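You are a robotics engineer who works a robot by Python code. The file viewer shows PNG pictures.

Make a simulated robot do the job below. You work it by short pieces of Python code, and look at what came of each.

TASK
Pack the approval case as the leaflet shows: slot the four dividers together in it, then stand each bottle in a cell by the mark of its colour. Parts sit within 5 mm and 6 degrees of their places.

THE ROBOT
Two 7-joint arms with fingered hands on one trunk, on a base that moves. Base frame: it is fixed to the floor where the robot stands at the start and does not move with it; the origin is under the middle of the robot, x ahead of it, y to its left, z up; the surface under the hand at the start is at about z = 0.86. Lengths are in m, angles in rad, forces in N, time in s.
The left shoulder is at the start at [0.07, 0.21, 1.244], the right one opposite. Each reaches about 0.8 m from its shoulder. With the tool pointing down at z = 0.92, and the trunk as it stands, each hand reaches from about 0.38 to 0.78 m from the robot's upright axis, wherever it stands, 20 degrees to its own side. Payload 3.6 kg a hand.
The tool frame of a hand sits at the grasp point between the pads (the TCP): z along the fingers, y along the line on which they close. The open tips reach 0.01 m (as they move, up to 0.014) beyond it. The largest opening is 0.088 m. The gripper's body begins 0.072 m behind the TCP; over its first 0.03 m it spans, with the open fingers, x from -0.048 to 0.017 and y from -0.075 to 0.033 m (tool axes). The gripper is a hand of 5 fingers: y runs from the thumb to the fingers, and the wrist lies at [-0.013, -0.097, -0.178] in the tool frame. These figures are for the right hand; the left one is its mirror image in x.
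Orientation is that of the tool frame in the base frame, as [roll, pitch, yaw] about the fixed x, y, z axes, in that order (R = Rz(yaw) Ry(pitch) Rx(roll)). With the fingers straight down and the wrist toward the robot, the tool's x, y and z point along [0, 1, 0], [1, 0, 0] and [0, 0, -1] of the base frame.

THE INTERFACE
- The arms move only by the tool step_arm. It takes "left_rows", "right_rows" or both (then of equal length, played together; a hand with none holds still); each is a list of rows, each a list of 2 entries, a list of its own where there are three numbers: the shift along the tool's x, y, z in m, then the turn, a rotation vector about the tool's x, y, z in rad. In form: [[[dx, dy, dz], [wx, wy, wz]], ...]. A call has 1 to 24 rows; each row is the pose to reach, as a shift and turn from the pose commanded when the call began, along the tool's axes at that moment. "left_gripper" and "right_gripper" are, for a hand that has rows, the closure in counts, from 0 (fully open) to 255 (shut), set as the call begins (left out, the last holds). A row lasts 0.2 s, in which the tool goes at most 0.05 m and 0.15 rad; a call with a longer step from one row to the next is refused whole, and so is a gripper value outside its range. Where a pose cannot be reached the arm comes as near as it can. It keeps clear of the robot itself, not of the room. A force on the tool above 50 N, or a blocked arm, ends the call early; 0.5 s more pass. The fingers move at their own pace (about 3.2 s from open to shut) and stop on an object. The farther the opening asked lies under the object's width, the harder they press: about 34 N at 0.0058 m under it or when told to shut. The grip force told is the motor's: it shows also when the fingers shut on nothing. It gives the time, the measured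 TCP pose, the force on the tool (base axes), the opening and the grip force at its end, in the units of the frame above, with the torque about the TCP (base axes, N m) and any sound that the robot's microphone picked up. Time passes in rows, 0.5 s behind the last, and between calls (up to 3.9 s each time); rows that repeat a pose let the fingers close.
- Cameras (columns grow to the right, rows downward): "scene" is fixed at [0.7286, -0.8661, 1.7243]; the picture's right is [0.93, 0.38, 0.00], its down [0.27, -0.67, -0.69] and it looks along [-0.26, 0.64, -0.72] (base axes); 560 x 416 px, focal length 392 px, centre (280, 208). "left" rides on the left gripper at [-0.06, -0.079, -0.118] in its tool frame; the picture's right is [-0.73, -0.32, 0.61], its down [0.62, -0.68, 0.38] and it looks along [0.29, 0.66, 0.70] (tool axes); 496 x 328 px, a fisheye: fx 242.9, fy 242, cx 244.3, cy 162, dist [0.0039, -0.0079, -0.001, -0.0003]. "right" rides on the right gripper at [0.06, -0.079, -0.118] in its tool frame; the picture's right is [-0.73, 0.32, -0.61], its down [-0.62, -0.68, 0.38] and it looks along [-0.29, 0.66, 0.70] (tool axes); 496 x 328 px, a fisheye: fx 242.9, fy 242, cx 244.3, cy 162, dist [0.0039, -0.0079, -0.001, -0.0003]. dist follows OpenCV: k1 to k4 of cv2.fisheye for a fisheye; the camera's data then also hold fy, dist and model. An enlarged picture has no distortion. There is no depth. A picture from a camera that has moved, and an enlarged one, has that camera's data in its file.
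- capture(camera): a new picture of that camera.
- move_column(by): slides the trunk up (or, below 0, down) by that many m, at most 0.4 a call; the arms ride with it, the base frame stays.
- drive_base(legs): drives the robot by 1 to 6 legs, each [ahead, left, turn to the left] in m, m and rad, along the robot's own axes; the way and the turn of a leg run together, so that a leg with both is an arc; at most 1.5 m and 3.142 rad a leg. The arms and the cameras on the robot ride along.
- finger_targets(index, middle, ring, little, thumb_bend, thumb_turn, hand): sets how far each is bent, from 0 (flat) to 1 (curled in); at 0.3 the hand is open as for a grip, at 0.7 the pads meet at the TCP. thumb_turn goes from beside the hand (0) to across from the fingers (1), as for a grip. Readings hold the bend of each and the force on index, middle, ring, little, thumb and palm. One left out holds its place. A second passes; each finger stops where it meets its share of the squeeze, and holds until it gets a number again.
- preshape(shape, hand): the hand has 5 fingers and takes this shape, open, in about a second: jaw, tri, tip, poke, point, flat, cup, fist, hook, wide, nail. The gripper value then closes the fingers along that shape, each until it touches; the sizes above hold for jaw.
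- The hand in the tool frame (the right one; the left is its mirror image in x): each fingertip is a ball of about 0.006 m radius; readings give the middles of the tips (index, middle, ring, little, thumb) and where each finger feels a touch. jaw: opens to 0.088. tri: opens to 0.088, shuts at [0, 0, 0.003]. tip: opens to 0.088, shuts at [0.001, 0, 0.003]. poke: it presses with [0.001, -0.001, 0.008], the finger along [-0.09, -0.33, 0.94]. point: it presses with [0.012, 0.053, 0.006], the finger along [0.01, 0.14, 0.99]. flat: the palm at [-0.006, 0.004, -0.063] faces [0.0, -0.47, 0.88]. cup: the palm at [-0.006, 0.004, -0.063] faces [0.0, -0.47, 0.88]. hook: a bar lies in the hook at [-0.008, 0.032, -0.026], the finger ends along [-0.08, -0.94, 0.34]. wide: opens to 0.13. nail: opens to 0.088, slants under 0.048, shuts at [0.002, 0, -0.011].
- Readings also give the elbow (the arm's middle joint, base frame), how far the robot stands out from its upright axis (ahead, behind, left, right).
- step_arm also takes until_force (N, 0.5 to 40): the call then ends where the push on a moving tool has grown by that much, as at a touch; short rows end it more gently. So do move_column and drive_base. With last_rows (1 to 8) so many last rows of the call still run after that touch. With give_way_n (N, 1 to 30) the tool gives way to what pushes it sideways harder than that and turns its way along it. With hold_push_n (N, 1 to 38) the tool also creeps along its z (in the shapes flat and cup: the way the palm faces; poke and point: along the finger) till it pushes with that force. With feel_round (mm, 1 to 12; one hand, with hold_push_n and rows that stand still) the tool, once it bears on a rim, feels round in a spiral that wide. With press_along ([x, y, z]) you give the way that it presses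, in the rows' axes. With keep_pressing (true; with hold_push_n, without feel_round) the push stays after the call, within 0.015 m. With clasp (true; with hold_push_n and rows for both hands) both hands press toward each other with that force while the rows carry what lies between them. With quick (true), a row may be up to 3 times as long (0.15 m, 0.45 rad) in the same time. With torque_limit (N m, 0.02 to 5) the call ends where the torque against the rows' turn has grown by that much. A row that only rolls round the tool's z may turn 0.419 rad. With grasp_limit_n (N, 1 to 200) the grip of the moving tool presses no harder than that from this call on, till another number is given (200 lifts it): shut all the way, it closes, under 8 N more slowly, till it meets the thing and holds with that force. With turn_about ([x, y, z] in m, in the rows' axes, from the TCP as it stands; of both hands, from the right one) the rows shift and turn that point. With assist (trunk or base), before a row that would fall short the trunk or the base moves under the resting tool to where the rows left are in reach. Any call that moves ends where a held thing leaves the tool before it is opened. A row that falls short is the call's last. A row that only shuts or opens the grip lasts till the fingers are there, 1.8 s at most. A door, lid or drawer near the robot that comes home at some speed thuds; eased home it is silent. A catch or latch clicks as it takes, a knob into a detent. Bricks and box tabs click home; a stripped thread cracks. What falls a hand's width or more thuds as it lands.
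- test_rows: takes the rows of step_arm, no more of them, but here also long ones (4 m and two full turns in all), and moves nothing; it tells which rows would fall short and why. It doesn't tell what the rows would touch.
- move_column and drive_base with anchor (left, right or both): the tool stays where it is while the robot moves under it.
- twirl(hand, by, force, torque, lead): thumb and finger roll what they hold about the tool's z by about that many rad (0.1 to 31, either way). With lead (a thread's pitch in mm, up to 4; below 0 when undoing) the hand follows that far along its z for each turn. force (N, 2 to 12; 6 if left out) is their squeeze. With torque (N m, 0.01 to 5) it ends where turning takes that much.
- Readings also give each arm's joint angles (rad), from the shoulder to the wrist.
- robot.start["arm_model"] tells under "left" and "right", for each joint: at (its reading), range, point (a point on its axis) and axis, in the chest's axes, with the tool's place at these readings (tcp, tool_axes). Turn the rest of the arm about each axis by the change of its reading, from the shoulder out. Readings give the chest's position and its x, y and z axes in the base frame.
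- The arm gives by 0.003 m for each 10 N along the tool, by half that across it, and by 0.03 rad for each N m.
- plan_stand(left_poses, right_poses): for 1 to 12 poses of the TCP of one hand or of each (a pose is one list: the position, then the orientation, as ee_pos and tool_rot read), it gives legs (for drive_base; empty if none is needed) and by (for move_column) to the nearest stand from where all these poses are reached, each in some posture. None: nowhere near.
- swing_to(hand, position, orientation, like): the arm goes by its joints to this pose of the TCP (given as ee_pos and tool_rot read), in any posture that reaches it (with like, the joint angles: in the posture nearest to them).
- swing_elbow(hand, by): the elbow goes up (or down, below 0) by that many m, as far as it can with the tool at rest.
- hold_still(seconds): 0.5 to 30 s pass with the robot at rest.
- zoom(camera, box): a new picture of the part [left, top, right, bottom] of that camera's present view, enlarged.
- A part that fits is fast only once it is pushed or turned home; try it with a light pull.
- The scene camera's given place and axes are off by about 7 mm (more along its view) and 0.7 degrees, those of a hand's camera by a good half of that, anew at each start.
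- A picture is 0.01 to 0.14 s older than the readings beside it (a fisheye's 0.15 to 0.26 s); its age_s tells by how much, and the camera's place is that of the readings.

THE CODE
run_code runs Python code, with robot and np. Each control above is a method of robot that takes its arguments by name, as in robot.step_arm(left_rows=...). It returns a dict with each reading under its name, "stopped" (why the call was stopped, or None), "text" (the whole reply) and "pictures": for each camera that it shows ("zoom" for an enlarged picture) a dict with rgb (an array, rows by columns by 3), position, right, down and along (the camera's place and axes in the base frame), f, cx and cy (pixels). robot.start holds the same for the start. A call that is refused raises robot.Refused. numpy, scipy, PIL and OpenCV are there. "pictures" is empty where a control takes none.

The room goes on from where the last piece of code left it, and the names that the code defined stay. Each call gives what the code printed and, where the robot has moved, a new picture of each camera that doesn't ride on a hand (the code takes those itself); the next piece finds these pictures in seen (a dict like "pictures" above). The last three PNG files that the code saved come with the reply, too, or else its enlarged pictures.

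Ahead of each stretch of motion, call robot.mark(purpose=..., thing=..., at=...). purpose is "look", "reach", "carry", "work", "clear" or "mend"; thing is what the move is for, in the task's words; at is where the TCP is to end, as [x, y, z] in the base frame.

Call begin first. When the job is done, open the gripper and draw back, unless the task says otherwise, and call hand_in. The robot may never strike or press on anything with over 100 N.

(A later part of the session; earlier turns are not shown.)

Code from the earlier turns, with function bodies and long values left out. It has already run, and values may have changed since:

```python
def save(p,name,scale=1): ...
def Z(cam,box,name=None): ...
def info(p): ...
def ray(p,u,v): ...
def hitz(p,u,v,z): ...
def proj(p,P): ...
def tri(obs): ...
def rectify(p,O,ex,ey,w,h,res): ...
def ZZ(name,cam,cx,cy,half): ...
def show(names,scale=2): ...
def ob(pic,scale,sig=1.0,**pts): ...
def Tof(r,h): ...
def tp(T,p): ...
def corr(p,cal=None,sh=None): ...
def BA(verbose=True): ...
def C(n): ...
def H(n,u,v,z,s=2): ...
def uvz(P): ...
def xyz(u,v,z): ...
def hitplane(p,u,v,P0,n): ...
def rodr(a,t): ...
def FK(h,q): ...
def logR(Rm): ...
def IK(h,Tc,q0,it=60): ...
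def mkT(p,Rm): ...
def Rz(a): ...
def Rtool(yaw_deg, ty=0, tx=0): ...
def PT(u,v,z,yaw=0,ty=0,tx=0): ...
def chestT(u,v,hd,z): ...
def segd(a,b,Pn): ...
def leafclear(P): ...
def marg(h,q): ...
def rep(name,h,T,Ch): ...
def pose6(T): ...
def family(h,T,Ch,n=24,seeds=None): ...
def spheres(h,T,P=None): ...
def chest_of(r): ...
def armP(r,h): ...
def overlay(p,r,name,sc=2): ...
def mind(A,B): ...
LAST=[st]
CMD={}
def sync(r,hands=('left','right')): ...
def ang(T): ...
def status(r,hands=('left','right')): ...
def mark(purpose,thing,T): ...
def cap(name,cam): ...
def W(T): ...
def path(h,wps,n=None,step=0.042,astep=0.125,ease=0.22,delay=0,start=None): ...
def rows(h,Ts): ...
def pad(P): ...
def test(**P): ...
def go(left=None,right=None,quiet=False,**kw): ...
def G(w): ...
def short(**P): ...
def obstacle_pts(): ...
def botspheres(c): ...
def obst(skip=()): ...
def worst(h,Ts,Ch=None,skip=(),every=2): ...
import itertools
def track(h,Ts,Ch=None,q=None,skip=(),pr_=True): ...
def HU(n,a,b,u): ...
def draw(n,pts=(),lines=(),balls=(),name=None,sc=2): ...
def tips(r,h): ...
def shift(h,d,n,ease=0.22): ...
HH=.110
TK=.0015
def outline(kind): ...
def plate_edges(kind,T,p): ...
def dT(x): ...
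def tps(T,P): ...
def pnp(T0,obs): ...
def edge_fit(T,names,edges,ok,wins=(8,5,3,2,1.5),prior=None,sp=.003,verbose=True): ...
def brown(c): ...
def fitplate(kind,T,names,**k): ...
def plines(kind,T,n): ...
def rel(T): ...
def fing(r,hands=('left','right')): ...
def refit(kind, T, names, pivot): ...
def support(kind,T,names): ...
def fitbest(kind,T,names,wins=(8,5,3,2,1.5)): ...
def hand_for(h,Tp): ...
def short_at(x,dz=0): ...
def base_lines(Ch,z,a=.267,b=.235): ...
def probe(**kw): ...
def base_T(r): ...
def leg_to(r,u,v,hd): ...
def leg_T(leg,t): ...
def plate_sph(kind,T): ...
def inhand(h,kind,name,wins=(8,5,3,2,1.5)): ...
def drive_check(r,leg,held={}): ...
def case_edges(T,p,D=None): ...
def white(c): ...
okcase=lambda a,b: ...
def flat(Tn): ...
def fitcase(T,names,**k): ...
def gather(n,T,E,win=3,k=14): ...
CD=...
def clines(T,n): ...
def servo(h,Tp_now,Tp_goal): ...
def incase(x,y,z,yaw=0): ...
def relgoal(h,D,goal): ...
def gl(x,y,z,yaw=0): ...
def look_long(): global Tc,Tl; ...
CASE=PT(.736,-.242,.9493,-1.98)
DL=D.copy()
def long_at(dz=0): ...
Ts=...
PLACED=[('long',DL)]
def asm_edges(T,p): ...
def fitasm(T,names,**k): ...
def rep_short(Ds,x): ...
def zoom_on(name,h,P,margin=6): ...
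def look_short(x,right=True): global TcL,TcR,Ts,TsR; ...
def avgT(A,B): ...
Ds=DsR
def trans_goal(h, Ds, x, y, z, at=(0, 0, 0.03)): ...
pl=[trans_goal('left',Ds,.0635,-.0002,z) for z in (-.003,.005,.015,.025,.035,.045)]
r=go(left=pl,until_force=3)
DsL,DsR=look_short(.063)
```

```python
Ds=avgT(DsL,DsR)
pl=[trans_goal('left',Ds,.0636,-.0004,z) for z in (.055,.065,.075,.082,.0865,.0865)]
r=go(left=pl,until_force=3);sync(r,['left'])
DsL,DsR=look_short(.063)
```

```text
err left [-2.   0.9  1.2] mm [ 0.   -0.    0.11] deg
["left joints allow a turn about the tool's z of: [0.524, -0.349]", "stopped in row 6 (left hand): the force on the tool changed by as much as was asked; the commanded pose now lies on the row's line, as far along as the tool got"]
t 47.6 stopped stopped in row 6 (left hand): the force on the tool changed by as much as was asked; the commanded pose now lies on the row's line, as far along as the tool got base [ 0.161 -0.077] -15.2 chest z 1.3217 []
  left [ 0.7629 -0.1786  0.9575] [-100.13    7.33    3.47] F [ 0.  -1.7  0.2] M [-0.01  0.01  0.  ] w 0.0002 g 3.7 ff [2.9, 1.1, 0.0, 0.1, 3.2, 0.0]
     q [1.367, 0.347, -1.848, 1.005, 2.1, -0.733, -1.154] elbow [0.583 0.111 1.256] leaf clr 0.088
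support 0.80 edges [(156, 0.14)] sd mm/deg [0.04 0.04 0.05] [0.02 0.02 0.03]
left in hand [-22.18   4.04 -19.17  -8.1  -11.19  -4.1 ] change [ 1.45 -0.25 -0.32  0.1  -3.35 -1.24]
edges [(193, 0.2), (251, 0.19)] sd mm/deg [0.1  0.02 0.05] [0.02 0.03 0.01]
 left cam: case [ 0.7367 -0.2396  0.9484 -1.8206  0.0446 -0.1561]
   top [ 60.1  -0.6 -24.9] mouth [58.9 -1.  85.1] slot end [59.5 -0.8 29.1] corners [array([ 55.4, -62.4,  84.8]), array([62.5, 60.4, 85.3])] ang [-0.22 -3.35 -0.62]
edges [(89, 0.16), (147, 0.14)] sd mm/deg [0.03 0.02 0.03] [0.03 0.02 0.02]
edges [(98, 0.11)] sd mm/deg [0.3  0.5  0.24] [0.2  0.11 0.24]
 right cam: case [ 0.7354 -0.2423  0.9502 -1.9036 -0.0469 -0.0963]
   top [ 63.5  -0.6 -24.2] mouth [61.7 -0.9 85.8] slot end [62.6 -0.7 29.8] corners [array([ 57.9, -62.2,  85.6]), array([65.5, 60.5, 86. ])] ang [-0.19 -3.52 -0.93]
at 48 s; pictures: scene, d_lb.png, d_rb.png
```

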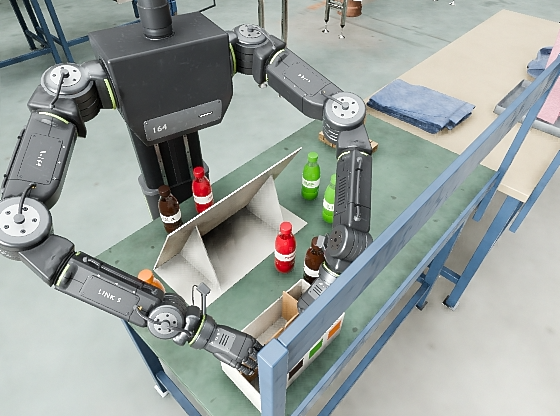

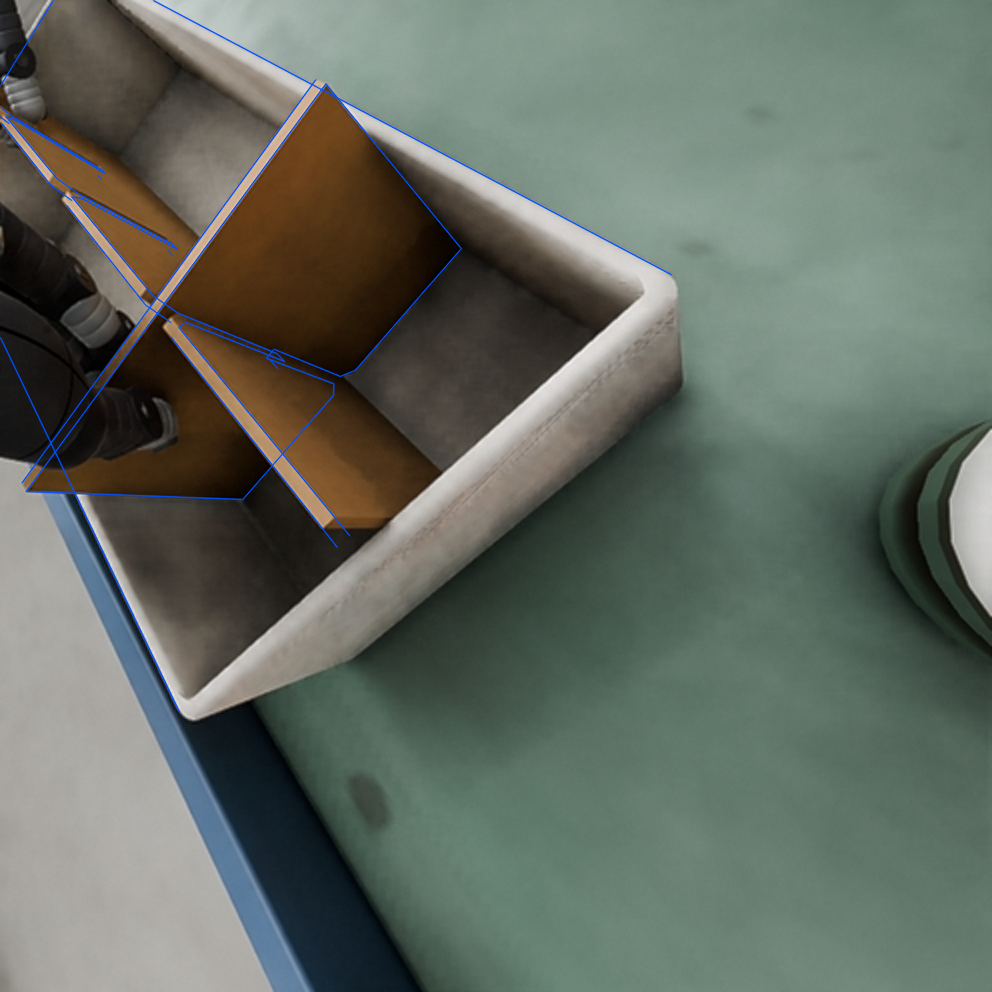

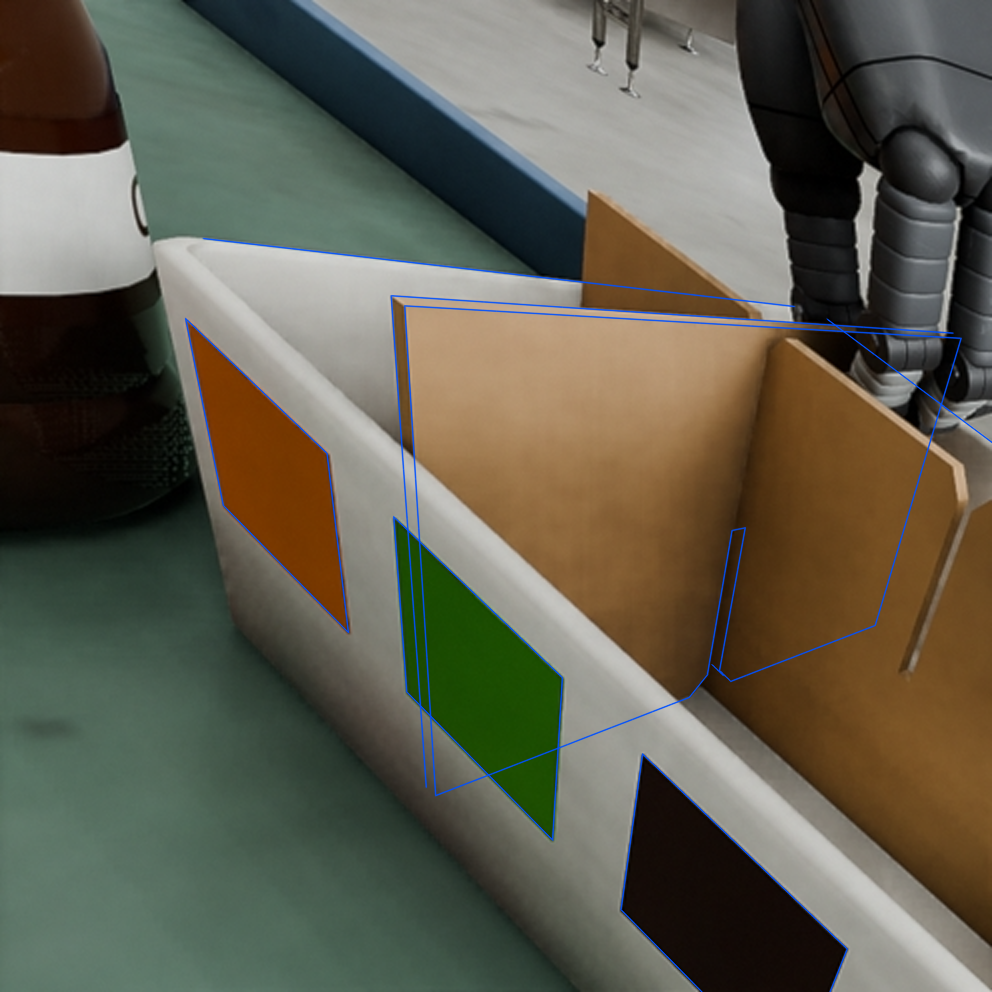

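```python
def cshift(h,d):
    T=CMD[h].copy();T[:3,3]+=CASE[:3,:3]@np.array(d,float);return T
mark('work','square the first cross divider',Tof(r,'left'))
T=cshift('left',(-.0016,0,0))
r=go(left=[T,T]);sync(r,['left'])
DsL,DsR=look_short(.063);DL=look_long()
```

```text
err left [ 0.3  1.9 -1.2] mm [0. 0. 0.] deg
["left joints allow a turn about the tool's z of: [0.524, -0.349]"]
t 48.1 stopped None base [ 0.161 -0.077] -15.2 chest z 1.3217 []
  left [ 0.7631 -0.1783  0.9563] [-100.13    7.33    3.47] F [ 0.2 -0.6  0.8] M [-0.03  0.01  0.01] w 0.0002 g 3.1 ff [2.7, 1.0, 0.0, 0.0, 3.9, 0.0]
     q [1.367, 0.347, -1.85, 1.007, 2.098, -0.731, -1.152] elbow [0.583 0.111 1.256] leaf clr 0.088
support 0.80 edges [(159, 0.15)] sd mm/deg [0.03 0.04 0.05] [0.02 0.03 0.03]
left in hand [-22.81   6.48 -20.49  -8.12 -11.58  -3.97] change [-1.26  2.31 -1.05  0.01 -0.39  0.13]
edges [(183, 0.2), (251, 0.19)] sd mm/deg [0.09 0.02 0.06] [0.03 0.04 0.01]
 left cam: case [ 0.7358 -0.2419  0.9484 -1.8579 -0.0235 -0.1943]
   top [ 60.4  -0.7 -24.9] mouth [59.6 -1.1 85.1] slot end [60.  -0.9 29.1] corners [array([ 55.6, -62.5,  84.8]), array([63.7, 60.2, 85.3])] ang [-0.26 -3.77 -0.42]
edges [(97, 0.14), (144, 0.14)] sd mm/deg [0.03 0.02 0.03] [0.03 0.02 0.02]
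edges [(97, 0.1)] sd mm/deg [0.3  0.52 0.25] [0.17 0.09 0.19]
 right cam: case [ 0.7351 -0.2426  0.9502 -1.9096 -0.0659 -0.1261]
   top [ 63.8  -0.6 -24.1] mouth [61.9 -0.9 85.9] slot end [62.9 -0.7 29.9] corners [array([ 57.5, -62.2,  85.7]), array([66.4, 60.5, 86.1])] ang [-0.19 -4.15 -0.97]
support 0.81 edges [(295, 0.18)] sd mm/deg [0.04 0.08 0.05] [0.04 0.03 0.04]
right in hand [ 72.37  28.54  13.25 -22.98  15.25  21.64] change [-0.46 -0.76 -0.59 -0.23  0.23 -0.21]
edges [(109, 0.17), (65, 0.09)] sd mm/deg [0.03 0.03 0.03] [0.03 0.02 0.02]
case [ 0.7352 -0.2426  0.9501 -1.905  -0.0438 -0.2498] divider in case [ -0.72  -1.19 -25.2   -0.27  -0.06  -0.05] [array([-125.7,   -1. ,   84.2]), array([123.3,  -1.2,  85.4])]
at 48 s; pictures: scene, d_lb.png, d_rb.png
```

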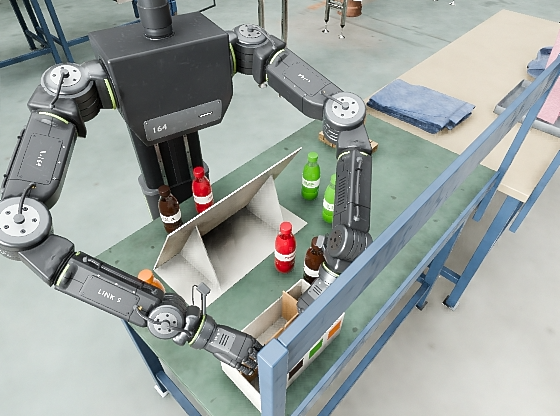

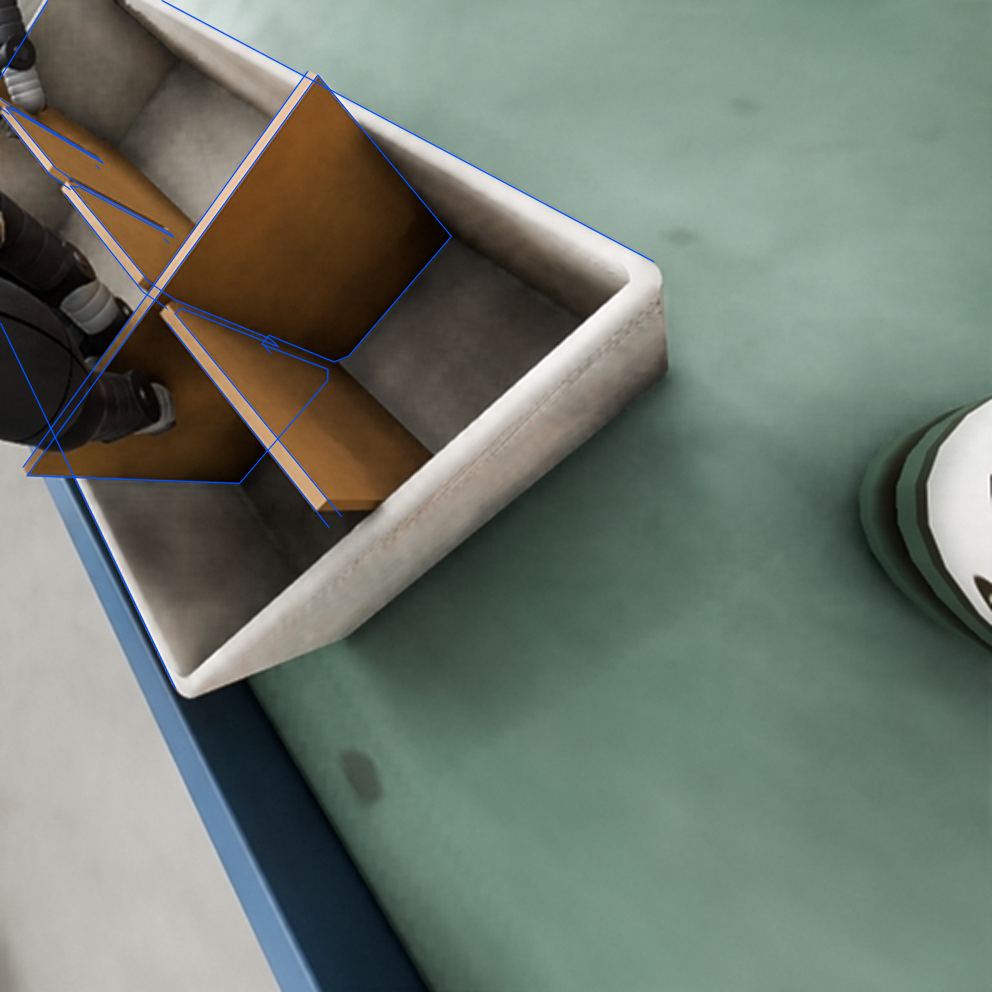

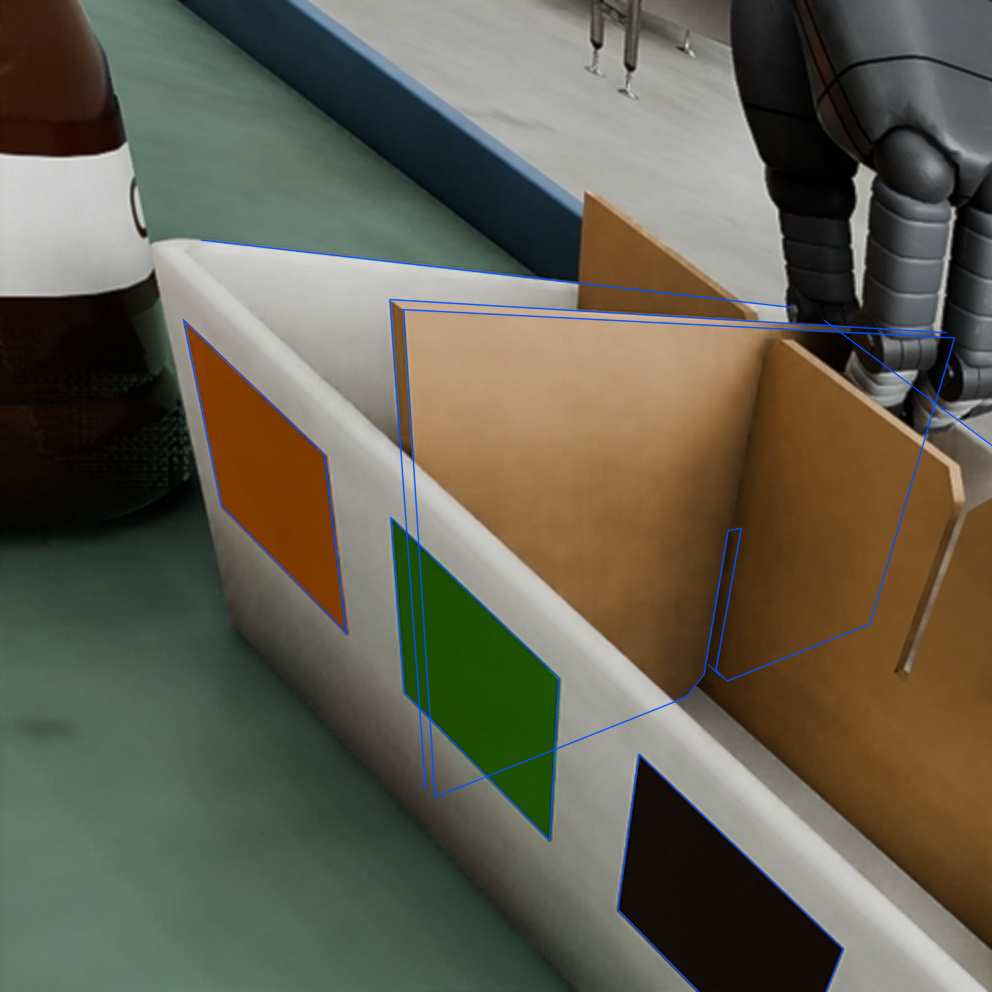

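```python
def cturn(h,deg,about,d=(0,0,0)):
    # turn about the vertical through a point of the case (positive = to the left, seen from above)
    P=tp(CASE,about);M=mkT(P+CASE[:3,:3]@np.array(d,float),Rz(np.radians(deg)))@mkT(-P,np.eye(3));return M@CMD[h]
T=cturn('left',-3,(.063,0,0),(-.0005,0.0005,0));print(W(T)-W(CMD['left']))
r=go(left=[T,T]);sync(r,['left'])
PLACED=[('long',DL)]
DsL,DsR=look_short(.063)
```

```text
[ 0.0005 -0.0018  0.     -3.      0.     -0.    ]
  err left [-1.5 -2.2  0.8] mm [-0.03  0.12  0.24] deg
["left joints allow a turn about the tool's z of: [0.349, -0.349]"]
t 49.1 stopped None base [ 0.161 -0.077] -15.2 chest z 1.3217 []
  left [ 0.7621 -0.1824  0.9571] [-102.88    7.22    3.41] F [ 0.9 -0.7  0.8] M [-0.02 -0.02  0.02] w 0.0002 g 4.0 ff [2.5, 1.2, 0.1, 0.1, 3.7, 0.0]
     q [1.354, 0.328, -1.822, 0.967, 2.112, -0.777, -1.222] elbow [0.58  0.103 1.25 ] leaf clr 0.085
support 0.76 edges [(161, 0.16)] sd mm/deg [0.03 0.04 0.05] [0.02 0.03 0.03]
left in hand [-21.34   3.19 -18.4   -7.76  -8.35  -3.34] change [ 2.37 -2.99  1.65  0.13  3.25  0.56]
edges [(191, 0.24), (305, 0.23)] sd mm/deg [0.14 0.02 0.09] [0.04 0.06 0.02]
 left cam: case [ 0.7377 -0.2398  0.9483 -1.7676  0.2317  1.1779]
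   top [ 58.5  -1.7 -23.9] mouth [58.3  0.5 86.1] slot end [58.4 -0.6 30.1] corners [array([ 60.7, -60.9,  87.3]), array([55.8, 62. , 84.9])] ang [ 1.15  2.32 -0.14]
edges [(95, 0.11), (134, 0.19)] sd mm/deg [0.03 0.02 0.04] [0.03 0.02 0.02]
edges [(98, 0.1)] sd mm/deg [0.19 0.46 0.22] [0.16 0.07 0.17]
 right cam: case [ 0.7346 -0.2424  0.9502 -1.8942 -0.0607 -0.0778]
   top [ 62.8  -0.4 -24.4] mouth [62.8 -0.5 85.6] slot end [62.8 -0.4 29.6] corners [array([ 65.2, -61.9,  85.6]), array([60.4, 61. , 85.7])] ang [-0.03  2.24  0.03]
at 49 s; pictures: scene, d_lb.png, d_rb.png
```

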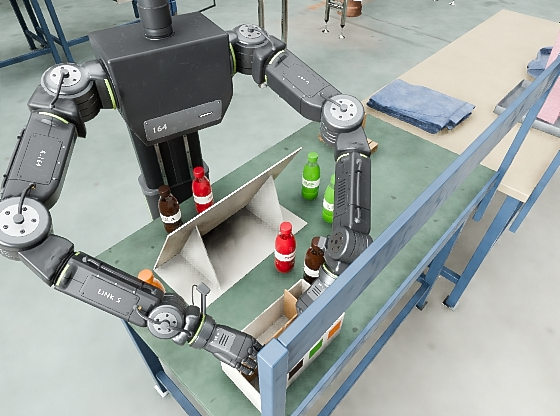

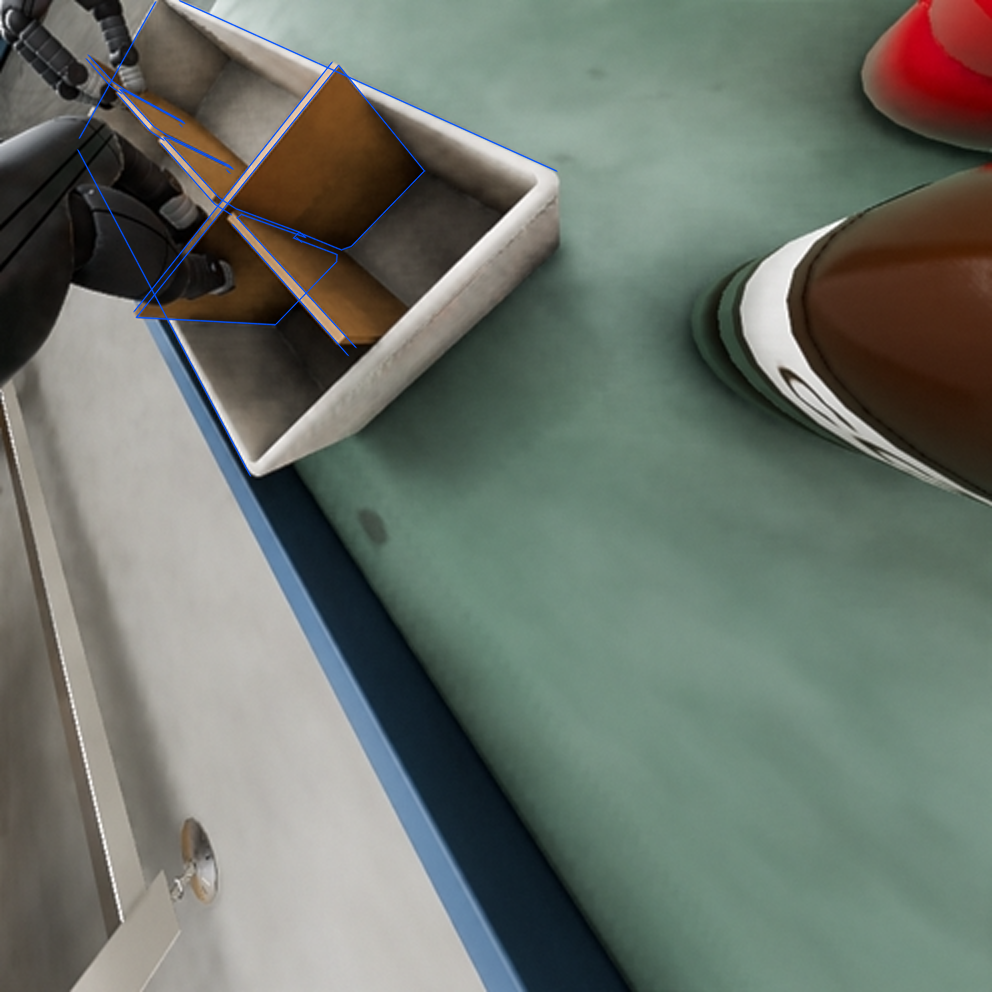

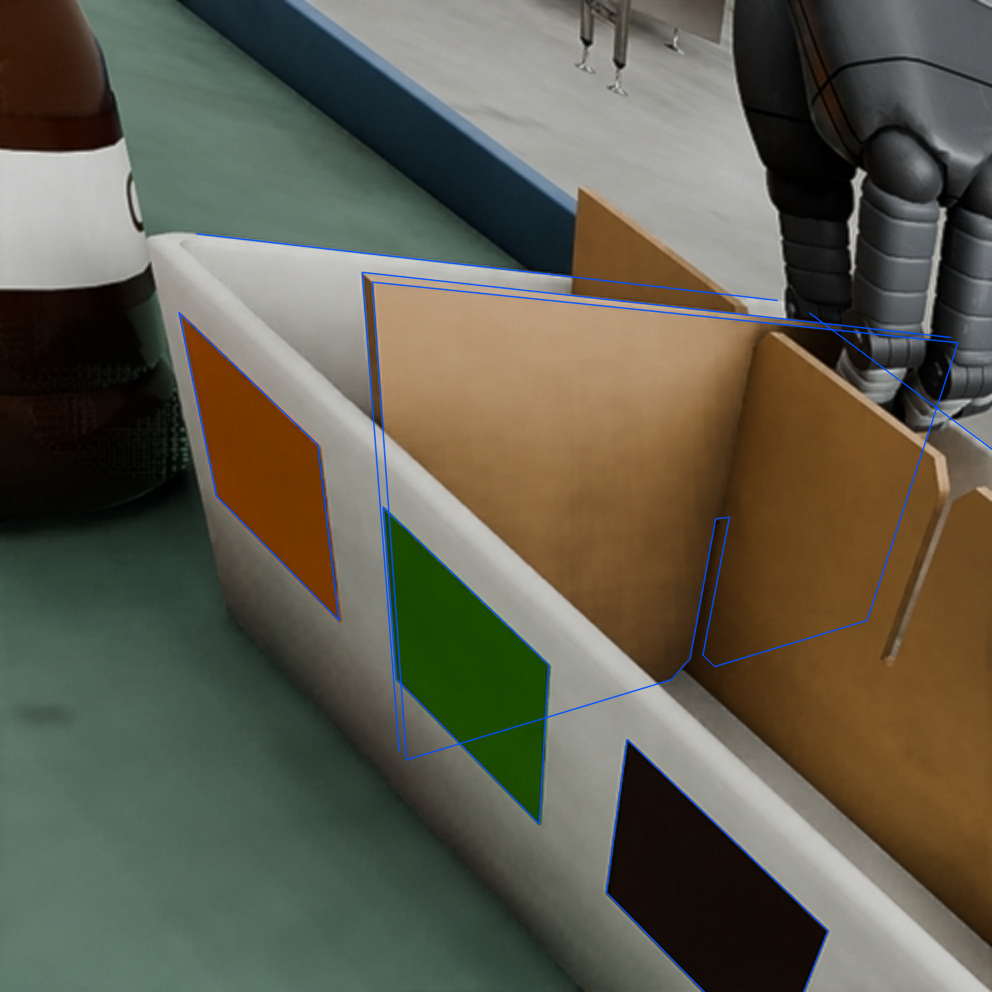

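```python
def asm_edges(T,p):
    E=[case_edges(T,p)]
    c=tp(np.linalg.inv(T),p['position']);a,b=CD[:2]
    for kind,Dp in PLACED:
        e=plate_edges(kind,T@Dp,p);e=e[e[:,:,2].max(1)<.01]
        L_=.1245 if kind=='long' else .0615;s=np.sign(tp(np.linalg.inv(Dp),c)[1])
        xs=[-L_,L_]+([c0+d for c0 in (-.063,0,.063) for d in (-.0062,.0062)] if kind=='long' else [])
        ex=[[(x,y-.0004,0),(x,y+.0004,0)] for x in xs for y in (-.0006,-.0002,.0002,.0006)]+[[(x,s*TK,0),(x,s*TK,.024)] for x in (-L_,L_)]
        E.append(tps(Dp,np.r_[e,np.array(ex)].reshape(-1,3)).reshape(-1,2,3))
    return np.concatenate(E)
mark('clear','first cross divider',Tof(r,'left'))
r=go(left=[CMD['left']],left_gripper=G(.024));fing(r,['left'])
DsL,DsR=look_short(.063)
```

```text
err left [0.2 0.4 0.8] mm [0. 0. 0.] deg
["left joints allow a turn about the tool's z of: [0.349, -0.349]"]
t 51.2 stopped None base [ 0.161 -0.077] -15.2 chest z 1.3217 []
  left [ 0.7622 -0.182   0.9579] [-102.88    7.22    3.41] F [ 0.5 -0.4 -0.5] M [0.01 0.03 0.  ] w 0.0237 g 0.0 ff [0.0, 0.1, 0.0, 0.0, 0.0, 0.0]
     q [1.353, 0.332, -1.822, 0.97, 2.112, -0.777, -1.222] elbow [0.579 0.106 1.249] leaf clr 0.085
left bend [0.59, 0.59, 0.59, 0.58, 0.6, 1.0] ff [0.0, 0.1, 0.0, 0.0, 0.0, 0.0] 
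  tips [[-0.005, 0.0179, 0.0036], [0.0093, 0.0184, 0.0028], [0.0231, 0.0186, 0.0001], [0.0357, 0.021, -0.01], [0.0003, -0.0197, 0.0031]] 
  touch None
support 0.68 edges [(131, 0.11)] sd mm/deg [0.08 0.1  0.12] [0.04 0.06 0.05]
left in hand [-22.78   0.44 -21.96  -8.08  -8.98  -3.87] change [-1.48 -2.8  -3.5  -0.28 -0.65 -0.48]
edges [(159, 0.21), (187, 0.18)] sd mm/deg [0.03 0.02 0.05] [0.03 0.03 0.02]
 left cam: case [ 0.7363 -0.2418  0.9499 -1.9251  0.6761  1.2608]
   top [ 64.   -1.8 -26.1] mouth [62.  -0.  83.8] slot end [63.  -0.9 27.9] corners [array([ 63.6, -61.5,  84.9]), array([60.4, 61.4, 82.8])] ang [ 0.97  1.52 -1.06]
edges [(87, 0.13), (144, 0.16)] sd mm/deg [0.03 0.02 0.04] [0.03 0.02 0.02]
edges [(79, 0.28)] sd mm/deg [0.33 0.65 0.28] [0.15 0.12 0.3 ]
 right cam: case [ 0.7353 -0.2425  0.9503 -1.8893 -0.0591 -0.1252]
   top [ 65.7   0.9 -23. ] mouth [61.  -1.4 86.8] slot end [63.4 -0.2 30.9] corners [array([ 62.5, -62.9,  85.6]), array([59.4, 60. , 88.1])] ang [-1.16  1.45 -2.45]
at 51 s; pictures: scene, d_lb.png, d_rb.png
```

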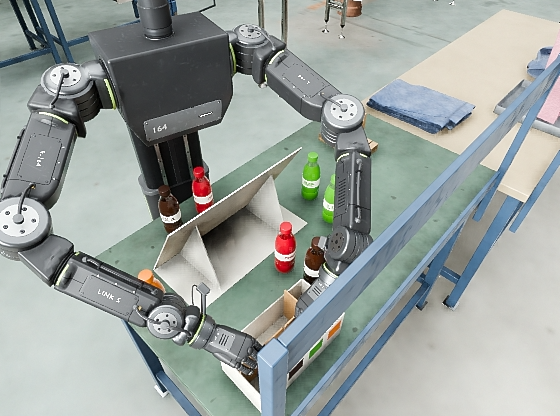

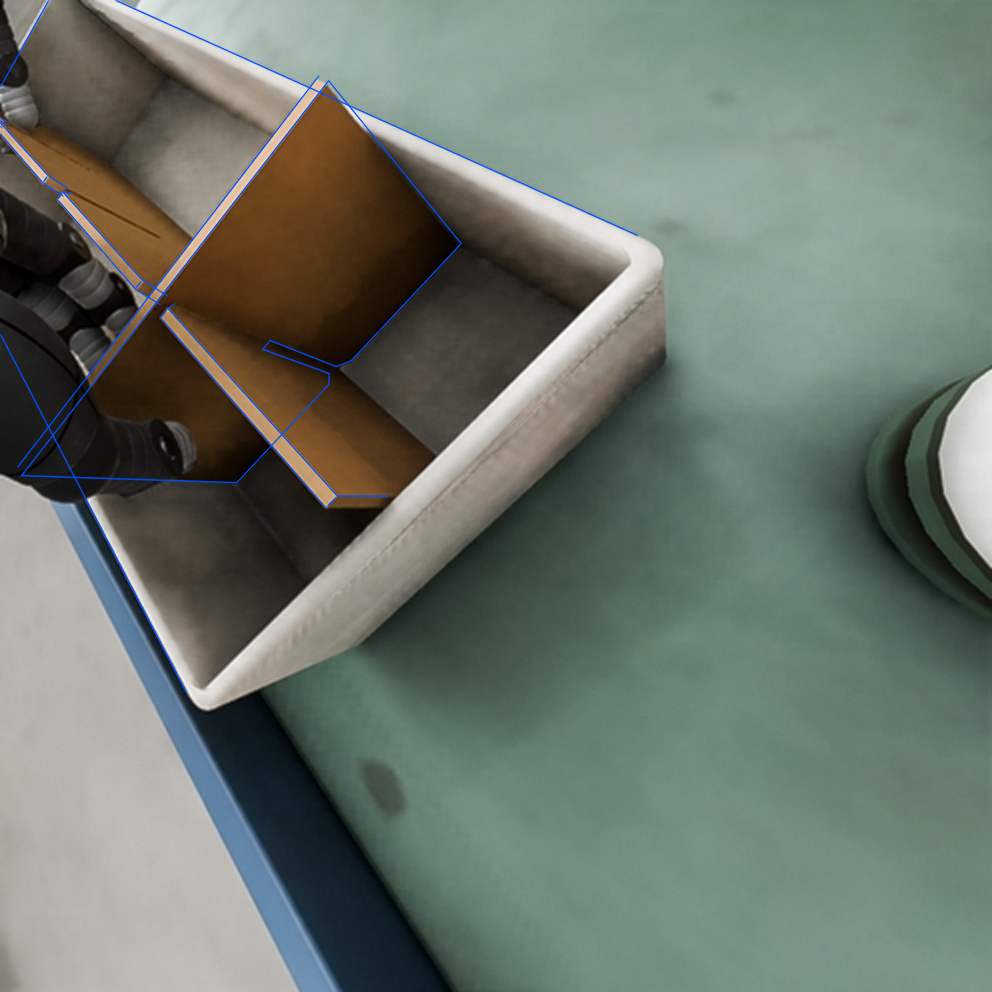

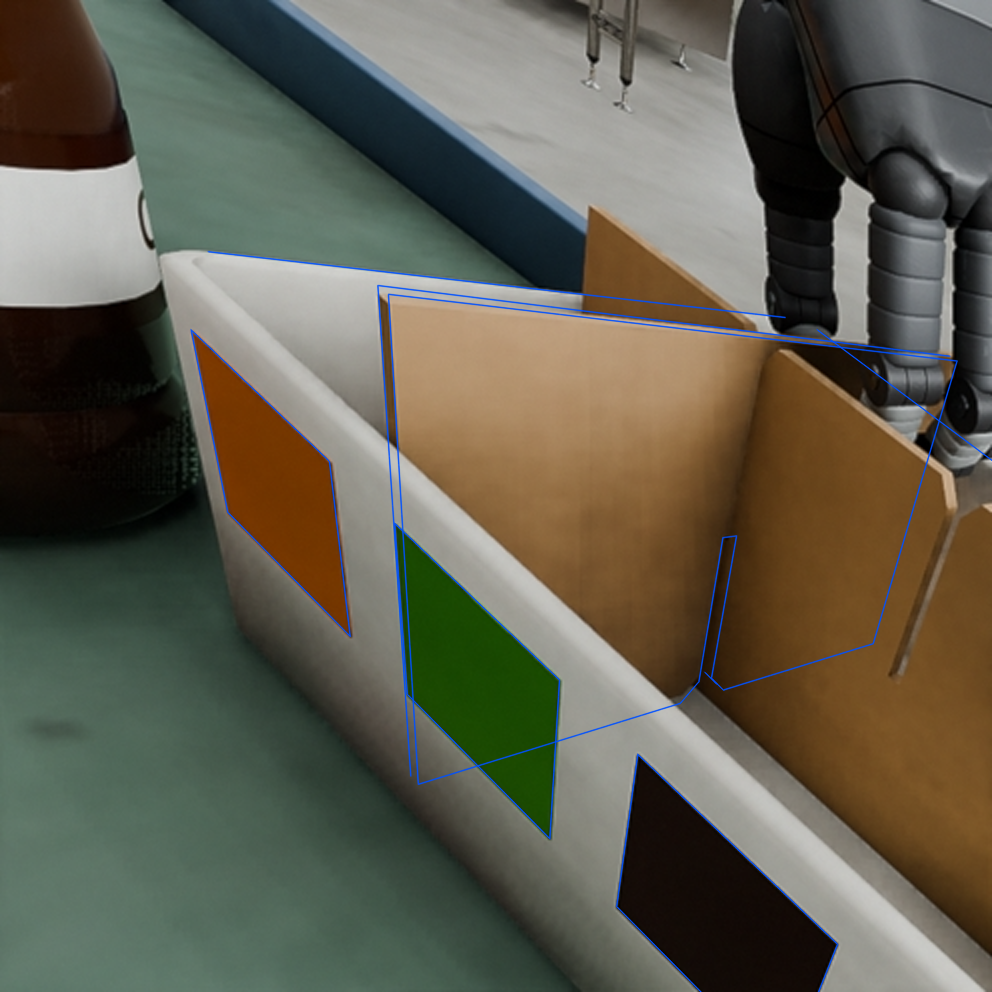

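```python
def cam_at(h,T):
    p=C('raw' if h=='right' else 'law');M=T@np.linalg.inv(Tof(LAST[0],h));q=dict(p)
    q['position']=tp(M,p['position'])
    for k in ('right','down','along'):q[k]=M[:3,:3]@p[k]
    return q
sync(r)
w0=W(CMD['right']);wR=(.69,-.45,1.06,35,8,-12)
q=cam_at('right',PT(*wR));print(uvz(q['position']),proj(q,tps(CASE,[(-.063,-.06,-.13),(-.063,.06,-.13),(-.063,.06,0),(0,-.06,-.13),(.12,-.067,.05),(-.12,-.067,.05),(-.125,0,-.025)])).round(0).tolist())
print('hand-hand at third slot',[round(mind(spheres('right',PT(*wR)),spheres('left',hand_for('left',short_at(-.063,z)))),3) for z in (0,.07,.135)])
w1=W(CMD['left'])
pl=path('left',[w1+[0,0,.04,0,0,0],(.745,-.14,1.07,-95,9,2),(.68,.05,1.11,-72,12,0),(.56,.33,1.10,-36,14,0),(.42,.52,1.06,-4,15,0),(.391,.537,1.02,0,15,0)],step=.047,astep=.14,ease=.12)
pr=path('right',[w0+[-.008,-.003,.04,0,0,0],wR],n=13,delay=5)
print(short(left=pl,right=pr));print(short(left=pl+[PT(.391,.537,.963,0,15),PT(.343,.537,.963,0,15),PT(.343,.537,1.1,0,15)],right=pr))
o,_=track('left',pl);o,_=track('right',pr,pr_=False);print(o.min(0))
```

```text
[ 0.5831 -0.47    1.1613] [[140.0, 40.0], [239.0, 60.0], [188.0, 136.0], [124.0, 10.0], [72.0, 82.0], [108.0, 211.0], [179.0, 168.0]]
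hand-hand at third slot [np.float64(0.112), np.float64(0.088), np.float64(0.083)]
(23, ['every row is in reach'])
(26, ['left hand would fall short: row 24 (row 24: joint 2, 5 at its end (1 is at the shoulder); short by 0.068 m and 0.0 rad; another posture of the arm reaches the last pose; with assist the robot looks for a place from which the rows '])
0 [   0.76   -0.18    0.97 -102.88    7.22    3.41] hand 0.048 arm 0.048 e 0.000 m 0.63 [0.58 0.1  1.25] [ 1.4  0.3 -1.8  1.   2.1 -0.8 -1.2]
1 [   0.76   -0.18    0.99 -102.88    7.22    3.41] hand 0.036 arm 0.036 e 0.000 m 0.61 [0.59 0.11 1.27] [ 1.4  0.4 -1.8  1.   2.1 -0.8 -1.2]
2 [   0.76   -0.17    1.03 -101.02    7.68    3.04] hand 0.036 arm 0.037 e 0.000 m 0.62 [0.59 0.14 1.3 ] [ 1.5  0.4 -1.9  1.2  2.1 -0.8 -1. ]
3 [  0.75  -0.15   1.07 -95.95   8.82   2.13] hand 0.059 arm 0.059 e 0.000 m 0.65 [0.58 0.18 1.33] [ 1.6  0.6 -1.9  1.4  2.  -0.7 -0.8]
4 [  0.73  -0.11   1.08 -90.22   9.79   1.39] hand 0.085 arm 0.085 e 0.000 m 0.56 [0.57 0.22 1.35] [ 1.7  0.7 -2.   1.6  1.9 -0.6 -0.6]
5 [  0.72  -0.06   1.1  -85.14  10.54   0.8 ] hand 0.093 arm 0.110 e 0.000 m 0.48 [0.54 0.27 1.37] [ 1.8  0.9 -2.1  1.8  1.8 -0.6 -0.5]
6 [  0.7   -0.02   1.1  -80.24  11.17   0.35] hand 0.092 arm 0.134 e 0.000 m 0.41 [0.52 0.31 1.37] [ 1.9  1.  -2.2  1.9  1.7 -0.6 -0.4]
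7 [  0.69   0.02   1.11 -75.27  11.71   0.06] hand 0.099 arm 0.158 e 0.000 m 0.36 [0.48 0.34 1.36] [ 2.   1.2 -2.2  2.1  1.6 -0.6 -0.3]
8 [  0.67   0.07   1.11 -70.    12.16  -0.  ] hand 0.099 arm 0.160 e 0.000 m 0.32 [0.44 0.37 1.35] [ 2.1  1.4 -2.2  2.1  1.5 -0.7 -0.3]
9 [  0.66   0.11   1.11 -64.7   12.54   0.  ] hand 0.093 arm 0.157 e 0.000 m 0.30 [0.39 0.4  1.32] [ 2.1  1.6 -2.3  2.2  1.4 -0.8 -0.3]
10 [  0.64   0.15   1.11 -59.43  12.88   0.  ] hand 0.103 arm 0.162 e 0.000 m 0.25 [0.34 0.41 1.29] [ 2.2  1.8 -2.2  2.3  1.4 -0.9 -0.3]
11 [  0.62   0.2    1.11 -54.12  13.18   0.  ] hand 0.110 arm 0.174 e 0.000 m 0.23 [0.3  0.41 1.26] [ 2.2  1.9 -2.2  2.3  1.4 -1.  -0.4]
12 [  0.61   0.24   1.11 -48.72  13.45   0.  ] hand 0.108 arm 0.192 e 0.000 m 0.23 [0.25 0.4  1.24] [ 2.1  2.1 -2.1  2.3  1.4 -1.1 -0.4]
13 [  0.59   0.28   1.1  -43.17  13.7   -0.  ] hand 0.118 arm 0.214 e 0.000 m 0.24 [0.22 0.39 1.22] [ 2.1  2.2 -2.   2.3  1.4 -1.1 -0.5]
14 [  0.57   0.32   1.1  -37.41  13.94  -0.  ] hand 0.140 arm 0.214 e 0.000 m 0.22 [0.18 0.38 1.22] [ 2.1  2.3 -1.9  2.2  1.4 -1.1 -0.6]
15 [  0.54   0.36   1.1  -31.4   14.18   0.  ] hand 0.169 arm 0.214 e 0.000 m 0.12 [0.16 0.37 1.21] [ 2.1  2.4 -1.9  2.2  1.4 -1.1 -0.6]
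16 [  0.52   0.4    1.09 -25.25  14.42  -0.  ] hand 0.196 arm 0.214 e 0.000 m 0.04 [0.14 0.35 1.21] [ 2.1  2.5 -1.8  2.2  1.4 -1.1 -0.6]
17 [  0.49   0.44   1.09 -19.02  14.65  -0.  ] hand 0.219 arm 0.214 e 0.000 m 0.00 [0.11 0.35 1.24] [ 1.9  2.6 -1.8  2.1  1.5 -1.  -0.7]
18 [  0.47   0.47   1.08 -12.79  14.85   0.  ] hand 0.238 arm 0.214 e 0.000 m 0.00 [0.1  0.35 1.32] [ 1.6  2.6 -1.8  2.   1.7 -0.7 -0.7]
19 [ 0.44  0.51  1.07 -6.71 14.98 -0.  ] hand 0.256 arm 0.214 e 0.000 m 0.01 [0.1  0.35 1.37] [ 1.4  2.6 -1.9  1.9  1.9 -0.5 -0.8]
20 [ 0.41  0.53  1.05 -2.18 15.   -0.  ] hand 0.265 arm 0.214 e 0.000 m 0.00 [0.1  0.35 1.37] [ 1.3  2.6 -1.9  1.9  2.  -0.4 -0.9]
21 [ 0.4   0.54  1.03 -0.52 15.    0.  ] hand 0.264 arm 0.214 e 0.000 m 0.00 [0.1  0.35 1.36] [ 1.4  2.6 -2.   1.8  2.  -0.4 -0.9]
22 [ 0.39  0.54  1.02 -0.   15.   -0.  ] hand 0.264 arm 0.214 e 0.000 m 0.00 [0.1  0.35 1.35] [ 1.4  2.6 -2.   1.8  2.  -0.3 -1. ]
[0.076  0.0748 0.     0.    ]
at 51 s; pictures: scene
```

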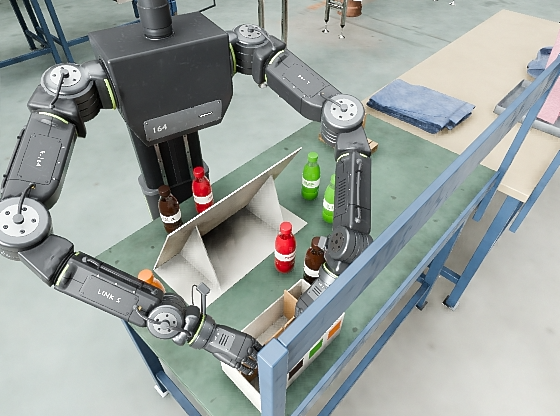

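```python
def variants():
    for u1,z1_,y1,y2,tx in itertools.product((.66,.74),(1.11,1.2),(-60,-30),(-25,-5),(0,15)):
        yield (u1,z1_,y1,y2,tx),[w1+[0,0,.04,0,0,0],(.745,-.14,1.07,-95,9,2),(u1+.02,.05,z1_,y1,12,tx),(u1-.1,.35,z1_-.02,y2,14,tx),(.42,.53,1.07,-2,15,0),(.391,.537,1.02,0,15,0)]
for key,wp in variants():
    pl=path('left',wp,step=.047,astep=.14,ease=.12)
    ext=[PT(.391,.537,z,0,15) for z in (.963,1.03,1.09)]
    o,q=track('left',pl+ext,pr_=False)
    ii=np.linspace(0,len(pl)-1,20).round().astype(int)
    s_=short(left=[pl[i] for i in ii]+[PT(.391,.537,.963,0,15),PT(.391,.537,1.09,0,15),PT(.343,.537,.963,0,15),PT(.343,.537,1.05,0,15)])
    print(key,len(pl),o[:,:2].min(0).round(3),o[:,2].max().round(3),o[:,3].min().round(2),q.round(1),s_[1][0][:90])
```

```text
(0.66, 1.11, -60, -25, 0) 24 [0.035 0.035] 0.0 0.0 [ 1.   2.6 -1.9  1.9  2.9 -0.3 -1.6] every row is in reach
(0.66, 1.11, -60, -25, 15) 24 [0.035 0.035] 0.0 0.0 [ 1.   2.6 -1.9  1.9  2.9 -0.3 -1.6] left hand would fall short: row 24 (row 24: joint 2, 5 at its end (1 is at the shoulder); 
(0.66, 1.11, -60, -5, 0) 24 [0.036 0.036] 0.0 0.0 [ 1.   2.6 -1.9  1.9  2.9 -0.3 -1.6] every row is in reach
(0.66, 1.11, -60, -5, 15) 25 [0.034 0.034] 0.0 0.0 [ 1.   2.6 -1.9  1.9  2.9 -0.3 -1.6] left hand would fall short: row 24 (row 24: joint 2, 5 at its end (1 is at the shoulder); 
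(0.66, 1.11, -30, -25, 0) 28 [0.032 0.033] 0.0 0.0 [ 1.   2.6 -1.9  1.9  2.9 -0.3 -1.6] every row is in reach
(0.66, 1.11, -30, -25, 15) 28 [0.033 0.033] 0.0 0.0 [ 1.   2.6 -1.9  1.9  2.9 -0.3 -1.6] left hand would fall short: row 24 (row 24: joint 2, 5 at its end (1 is at the shoulder); 
(0.66, 1.11, -30, -5, 0) 28 [0.032 0.033] 0.0 0.0 [ 1.   2.6 -1.9  1.9  2.9 -0.3 -1.6] every row is in reach
(0.66, 1.11, -30, -5, 15) 28 [0.032 0.033] 0.0 0.0 [ 1.   2.6 -1.9  1.9  2.9 -0.3 -1.6] left hand would fall short: row 24 (row 24: joint 2, 5 at its end (1 is at the shoulder); 
(0.66, 1.2, -60, -25, 0) 25 [0.035 0.036] 0.0 0.0 [ 1.   2.6 -1.9  1.9  2.9 -0.3 -1.6] left hand would fall short: row 24 (row 24: joint 2, 5 at its end (1 is at the shoulder); 
(0.66, 1.2, -60, -25, 15) 25 [0.035 0.035] 0.0 0.0 [ 1.   2.6 -1.9  1.9  2.9 -0.3 -1.6] left hand would fall short: row 24 (row 24: joint 2, 5 at its end (1 is at the shoulder); 
(0.66, 1.2, -60, -5, 0) 26 [0.034 0.035] 0.0 0.0 [ 1.   2.6 -1.9  1.9  2.9 -0.3 -1.6] left hand would fall short: row 24 (row 24: joint 2, 5 at its end (1 is at the shoulder); 
(0.66, 1.2, -60, -5, 15) 26 [0.034 0.035] 0.07 0.0 [ 1.   2.6 -1.9  1.9  2.9 -0.3 -1.6] left hand would fall short: row 10, 11, 12, 13, 14, 15, 16, 17, 18, 19, 20, 21, 22, 23, 24
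(0.66, 1.2, -30, -25, 0) 29 [0.032 0.033] 0.0 0.0 [ 1.   2.6 -1.9  1.9  2.9 -0.3 -1.6] left hand would fall short: row 24 (row 24: joint 2, 5 at its end (1 is at the shoulder); 
(0.66, 1.2, -30, -25, 15) 29 [0.032 0.033] 0.039 0.0 [ 1.   2.6 -1.9  1.9  2.9 -0.3 -1.6] left hand would fall short: row 12, 13, 14, 15, 16, 17, 18, 19, 20, 21, 22, 23, 24 (row 12
(0.66, 1.2, -30, -5, 0) 28 [0.033 0.033] 0.0 0.0 [ 1.   2.6 -1.9  1.9  2.9 -0.3 -1.6] left hand would fall short: row 24 (row 24: joint 2, 5 at its end (1 is at the shoulder); 
(0.66, 1.2, -30, -5, 15) 29 [0.032 0.033] 0.084 0.0 [ 1.   2.6 -1.9  1.9  2.9 -0.3 -1.6] left hand would fall short: row 11, 12, 13, 14, 15, 16, 17, 18, 19, 20, 21, 22, 23, 24 (ro
(0.74, 1.11, -60, -25, 0) 25 [0.036 0.036] 0.0 0.0 [ 1.   2.6 -1.9  1.9  2.9 -0.3 -1.6] left hand would fall short: row 24 (row 24: joint 2, 5 at its end (1 is at the shoulder); 
(0.74, 1.11, -60, -25, 15) 25 [0.036 0.036] 0.0 0.0 [ 1.   2.6 -1.9  1.9  2.9 -0.3 -1.6] left hand would fall short: row 24 (row 24: joint 2, 5 at its end (1 is at the shoulder); 
(0.74, 1.11, -60, -5, 0) 26 [0.034 0.035] 0.0 0.0 [ 1.   2.6 -1.9  1.9  2.9 -0.3 -1.6] every row is in reach
(0.74, 1.11, -60, -5, 15) 26 [0.035 0.035] 0.0 0.0 [ 1.   2.6 -1.9  1.9  2.9 -0.3 -1.6] left hand would fall short: row 24 (row 24: joint 2, 5 at its end (1 is at the shoulder); 
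(0.74, 1.11, -30, -25, 0) 29 [0.033 0.033] 0.0 0.0 [ 1.   2.6 -1.9  1.9  2.9 -0.3 -1.6] left hand would fall short: row 24 (row 24: joint 2, 5 at its end (1 is at the shoulder); 
(0.74, 1.11, -30, -25, 15) 30 [0.032 0.033] 0.0 0.0 [ 1.   2.6 -1.9  1.9  2.9 -0.3 -1.6] left hand would fall short: row 24 (row 24: joint 2, 5 at its end (1 is at the shoulder); 
(0.74, 1.11, -30, -5, 0) 29 [0.033 0.033] 0.0 0.0 [ 1.   2.6 -1.9  1.9  2.9 -0.3 -1.6] every row is in reach
(0.74, 1.11, -30, -5, 15) 29 [0.033 0.033] 0.0 0.0 [ 1.   2.6 -1.9  1.9  2.9 -0.3 -1.6] left hand would fall short: row 24 (row 24: joint 2, 5 at its end (1 is at the shoulder); 
(0.74, 1.2, -60, -25, 0) 26 [0.036 0.036] 0.0 0.0 [ 1.   2.6 -1.9  1.9  2.9 -0.3 -1.6] left hand would fall short: row 24 (row 24: joint 2, 5 at its end (1 is at the shoulder); 
(0.74, 1.2, -60, -25, 15) 26 [0.036 0.036] 0.0 0.0 [ 1.   2.6 -1.9  1.9  2.9 -0.3 -1.6] left hand would fall short: row 24 (row 24: joint 2, 5 at its end (1 is at the shoulder); 
(0.74, 1.2, -60, -5, 0) 27 [0.035 0.035] 0.0 0.0 [ 1.   2.6 -1.9  1.9  2.9 -0.3 -1.6] left hand would fall short: row 24 (row 24: joint 2, 5 at its end (1 is at the shoulder); 
(0.74, 1.2, -60, -5, 15) 27 [0.035 0.035] 0.033 0.0 [ 1.   2.6 -1.9  1.9  2.9 -0.3 -1.6] left hand would fall short: row 12, 13, 14, 15, 16, 17, 18, 19, 20, 21, 22, 23, 24 (row 12
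(0.74, 1.2, -30, -25, 0) 30 [0.033 0.033] 0.0 0.0 [ 1.   2.6 -1.9  1.9  2.9 -0.3 -1.6] left hand would fall short: row 24 (row 24: joint 2, 5 at its end (1 is at the shoulder); 
(0.74, 1.2, -30, -25, 15) 30 [0.033 0.033] 0.0 0.0 [ 1.   2.6 -1.9  1.9  2.9 -0.3 -1.6] left hand would fall short: row 24 (row 24: joint 2, 5 at its end (1 is at the shoulder); 
(0.74, 1.2, -30, -5, 0) 30 [0.033 0.033] 0.0 0.0 [ 1.   2.6 -1.9  1.9  2.9 -0.3 -1.6] left hand would fall short: row 24 (row 24: joint 2, 5 at its end (1 is at the shoulder); 
(0.74, 1.2, -30, -5, 15) 30 [0.033 0.033] 0.043 0.0 [ 1.   2.6 -1.9  1.9  2.9 -0.3 -1.6] left hand would fall short: row 12, 13, 14, 15, 16, 17, 18, 19, 20, 21, 22, 23, 24 (row 12
at 51 s; pictures: scene
```

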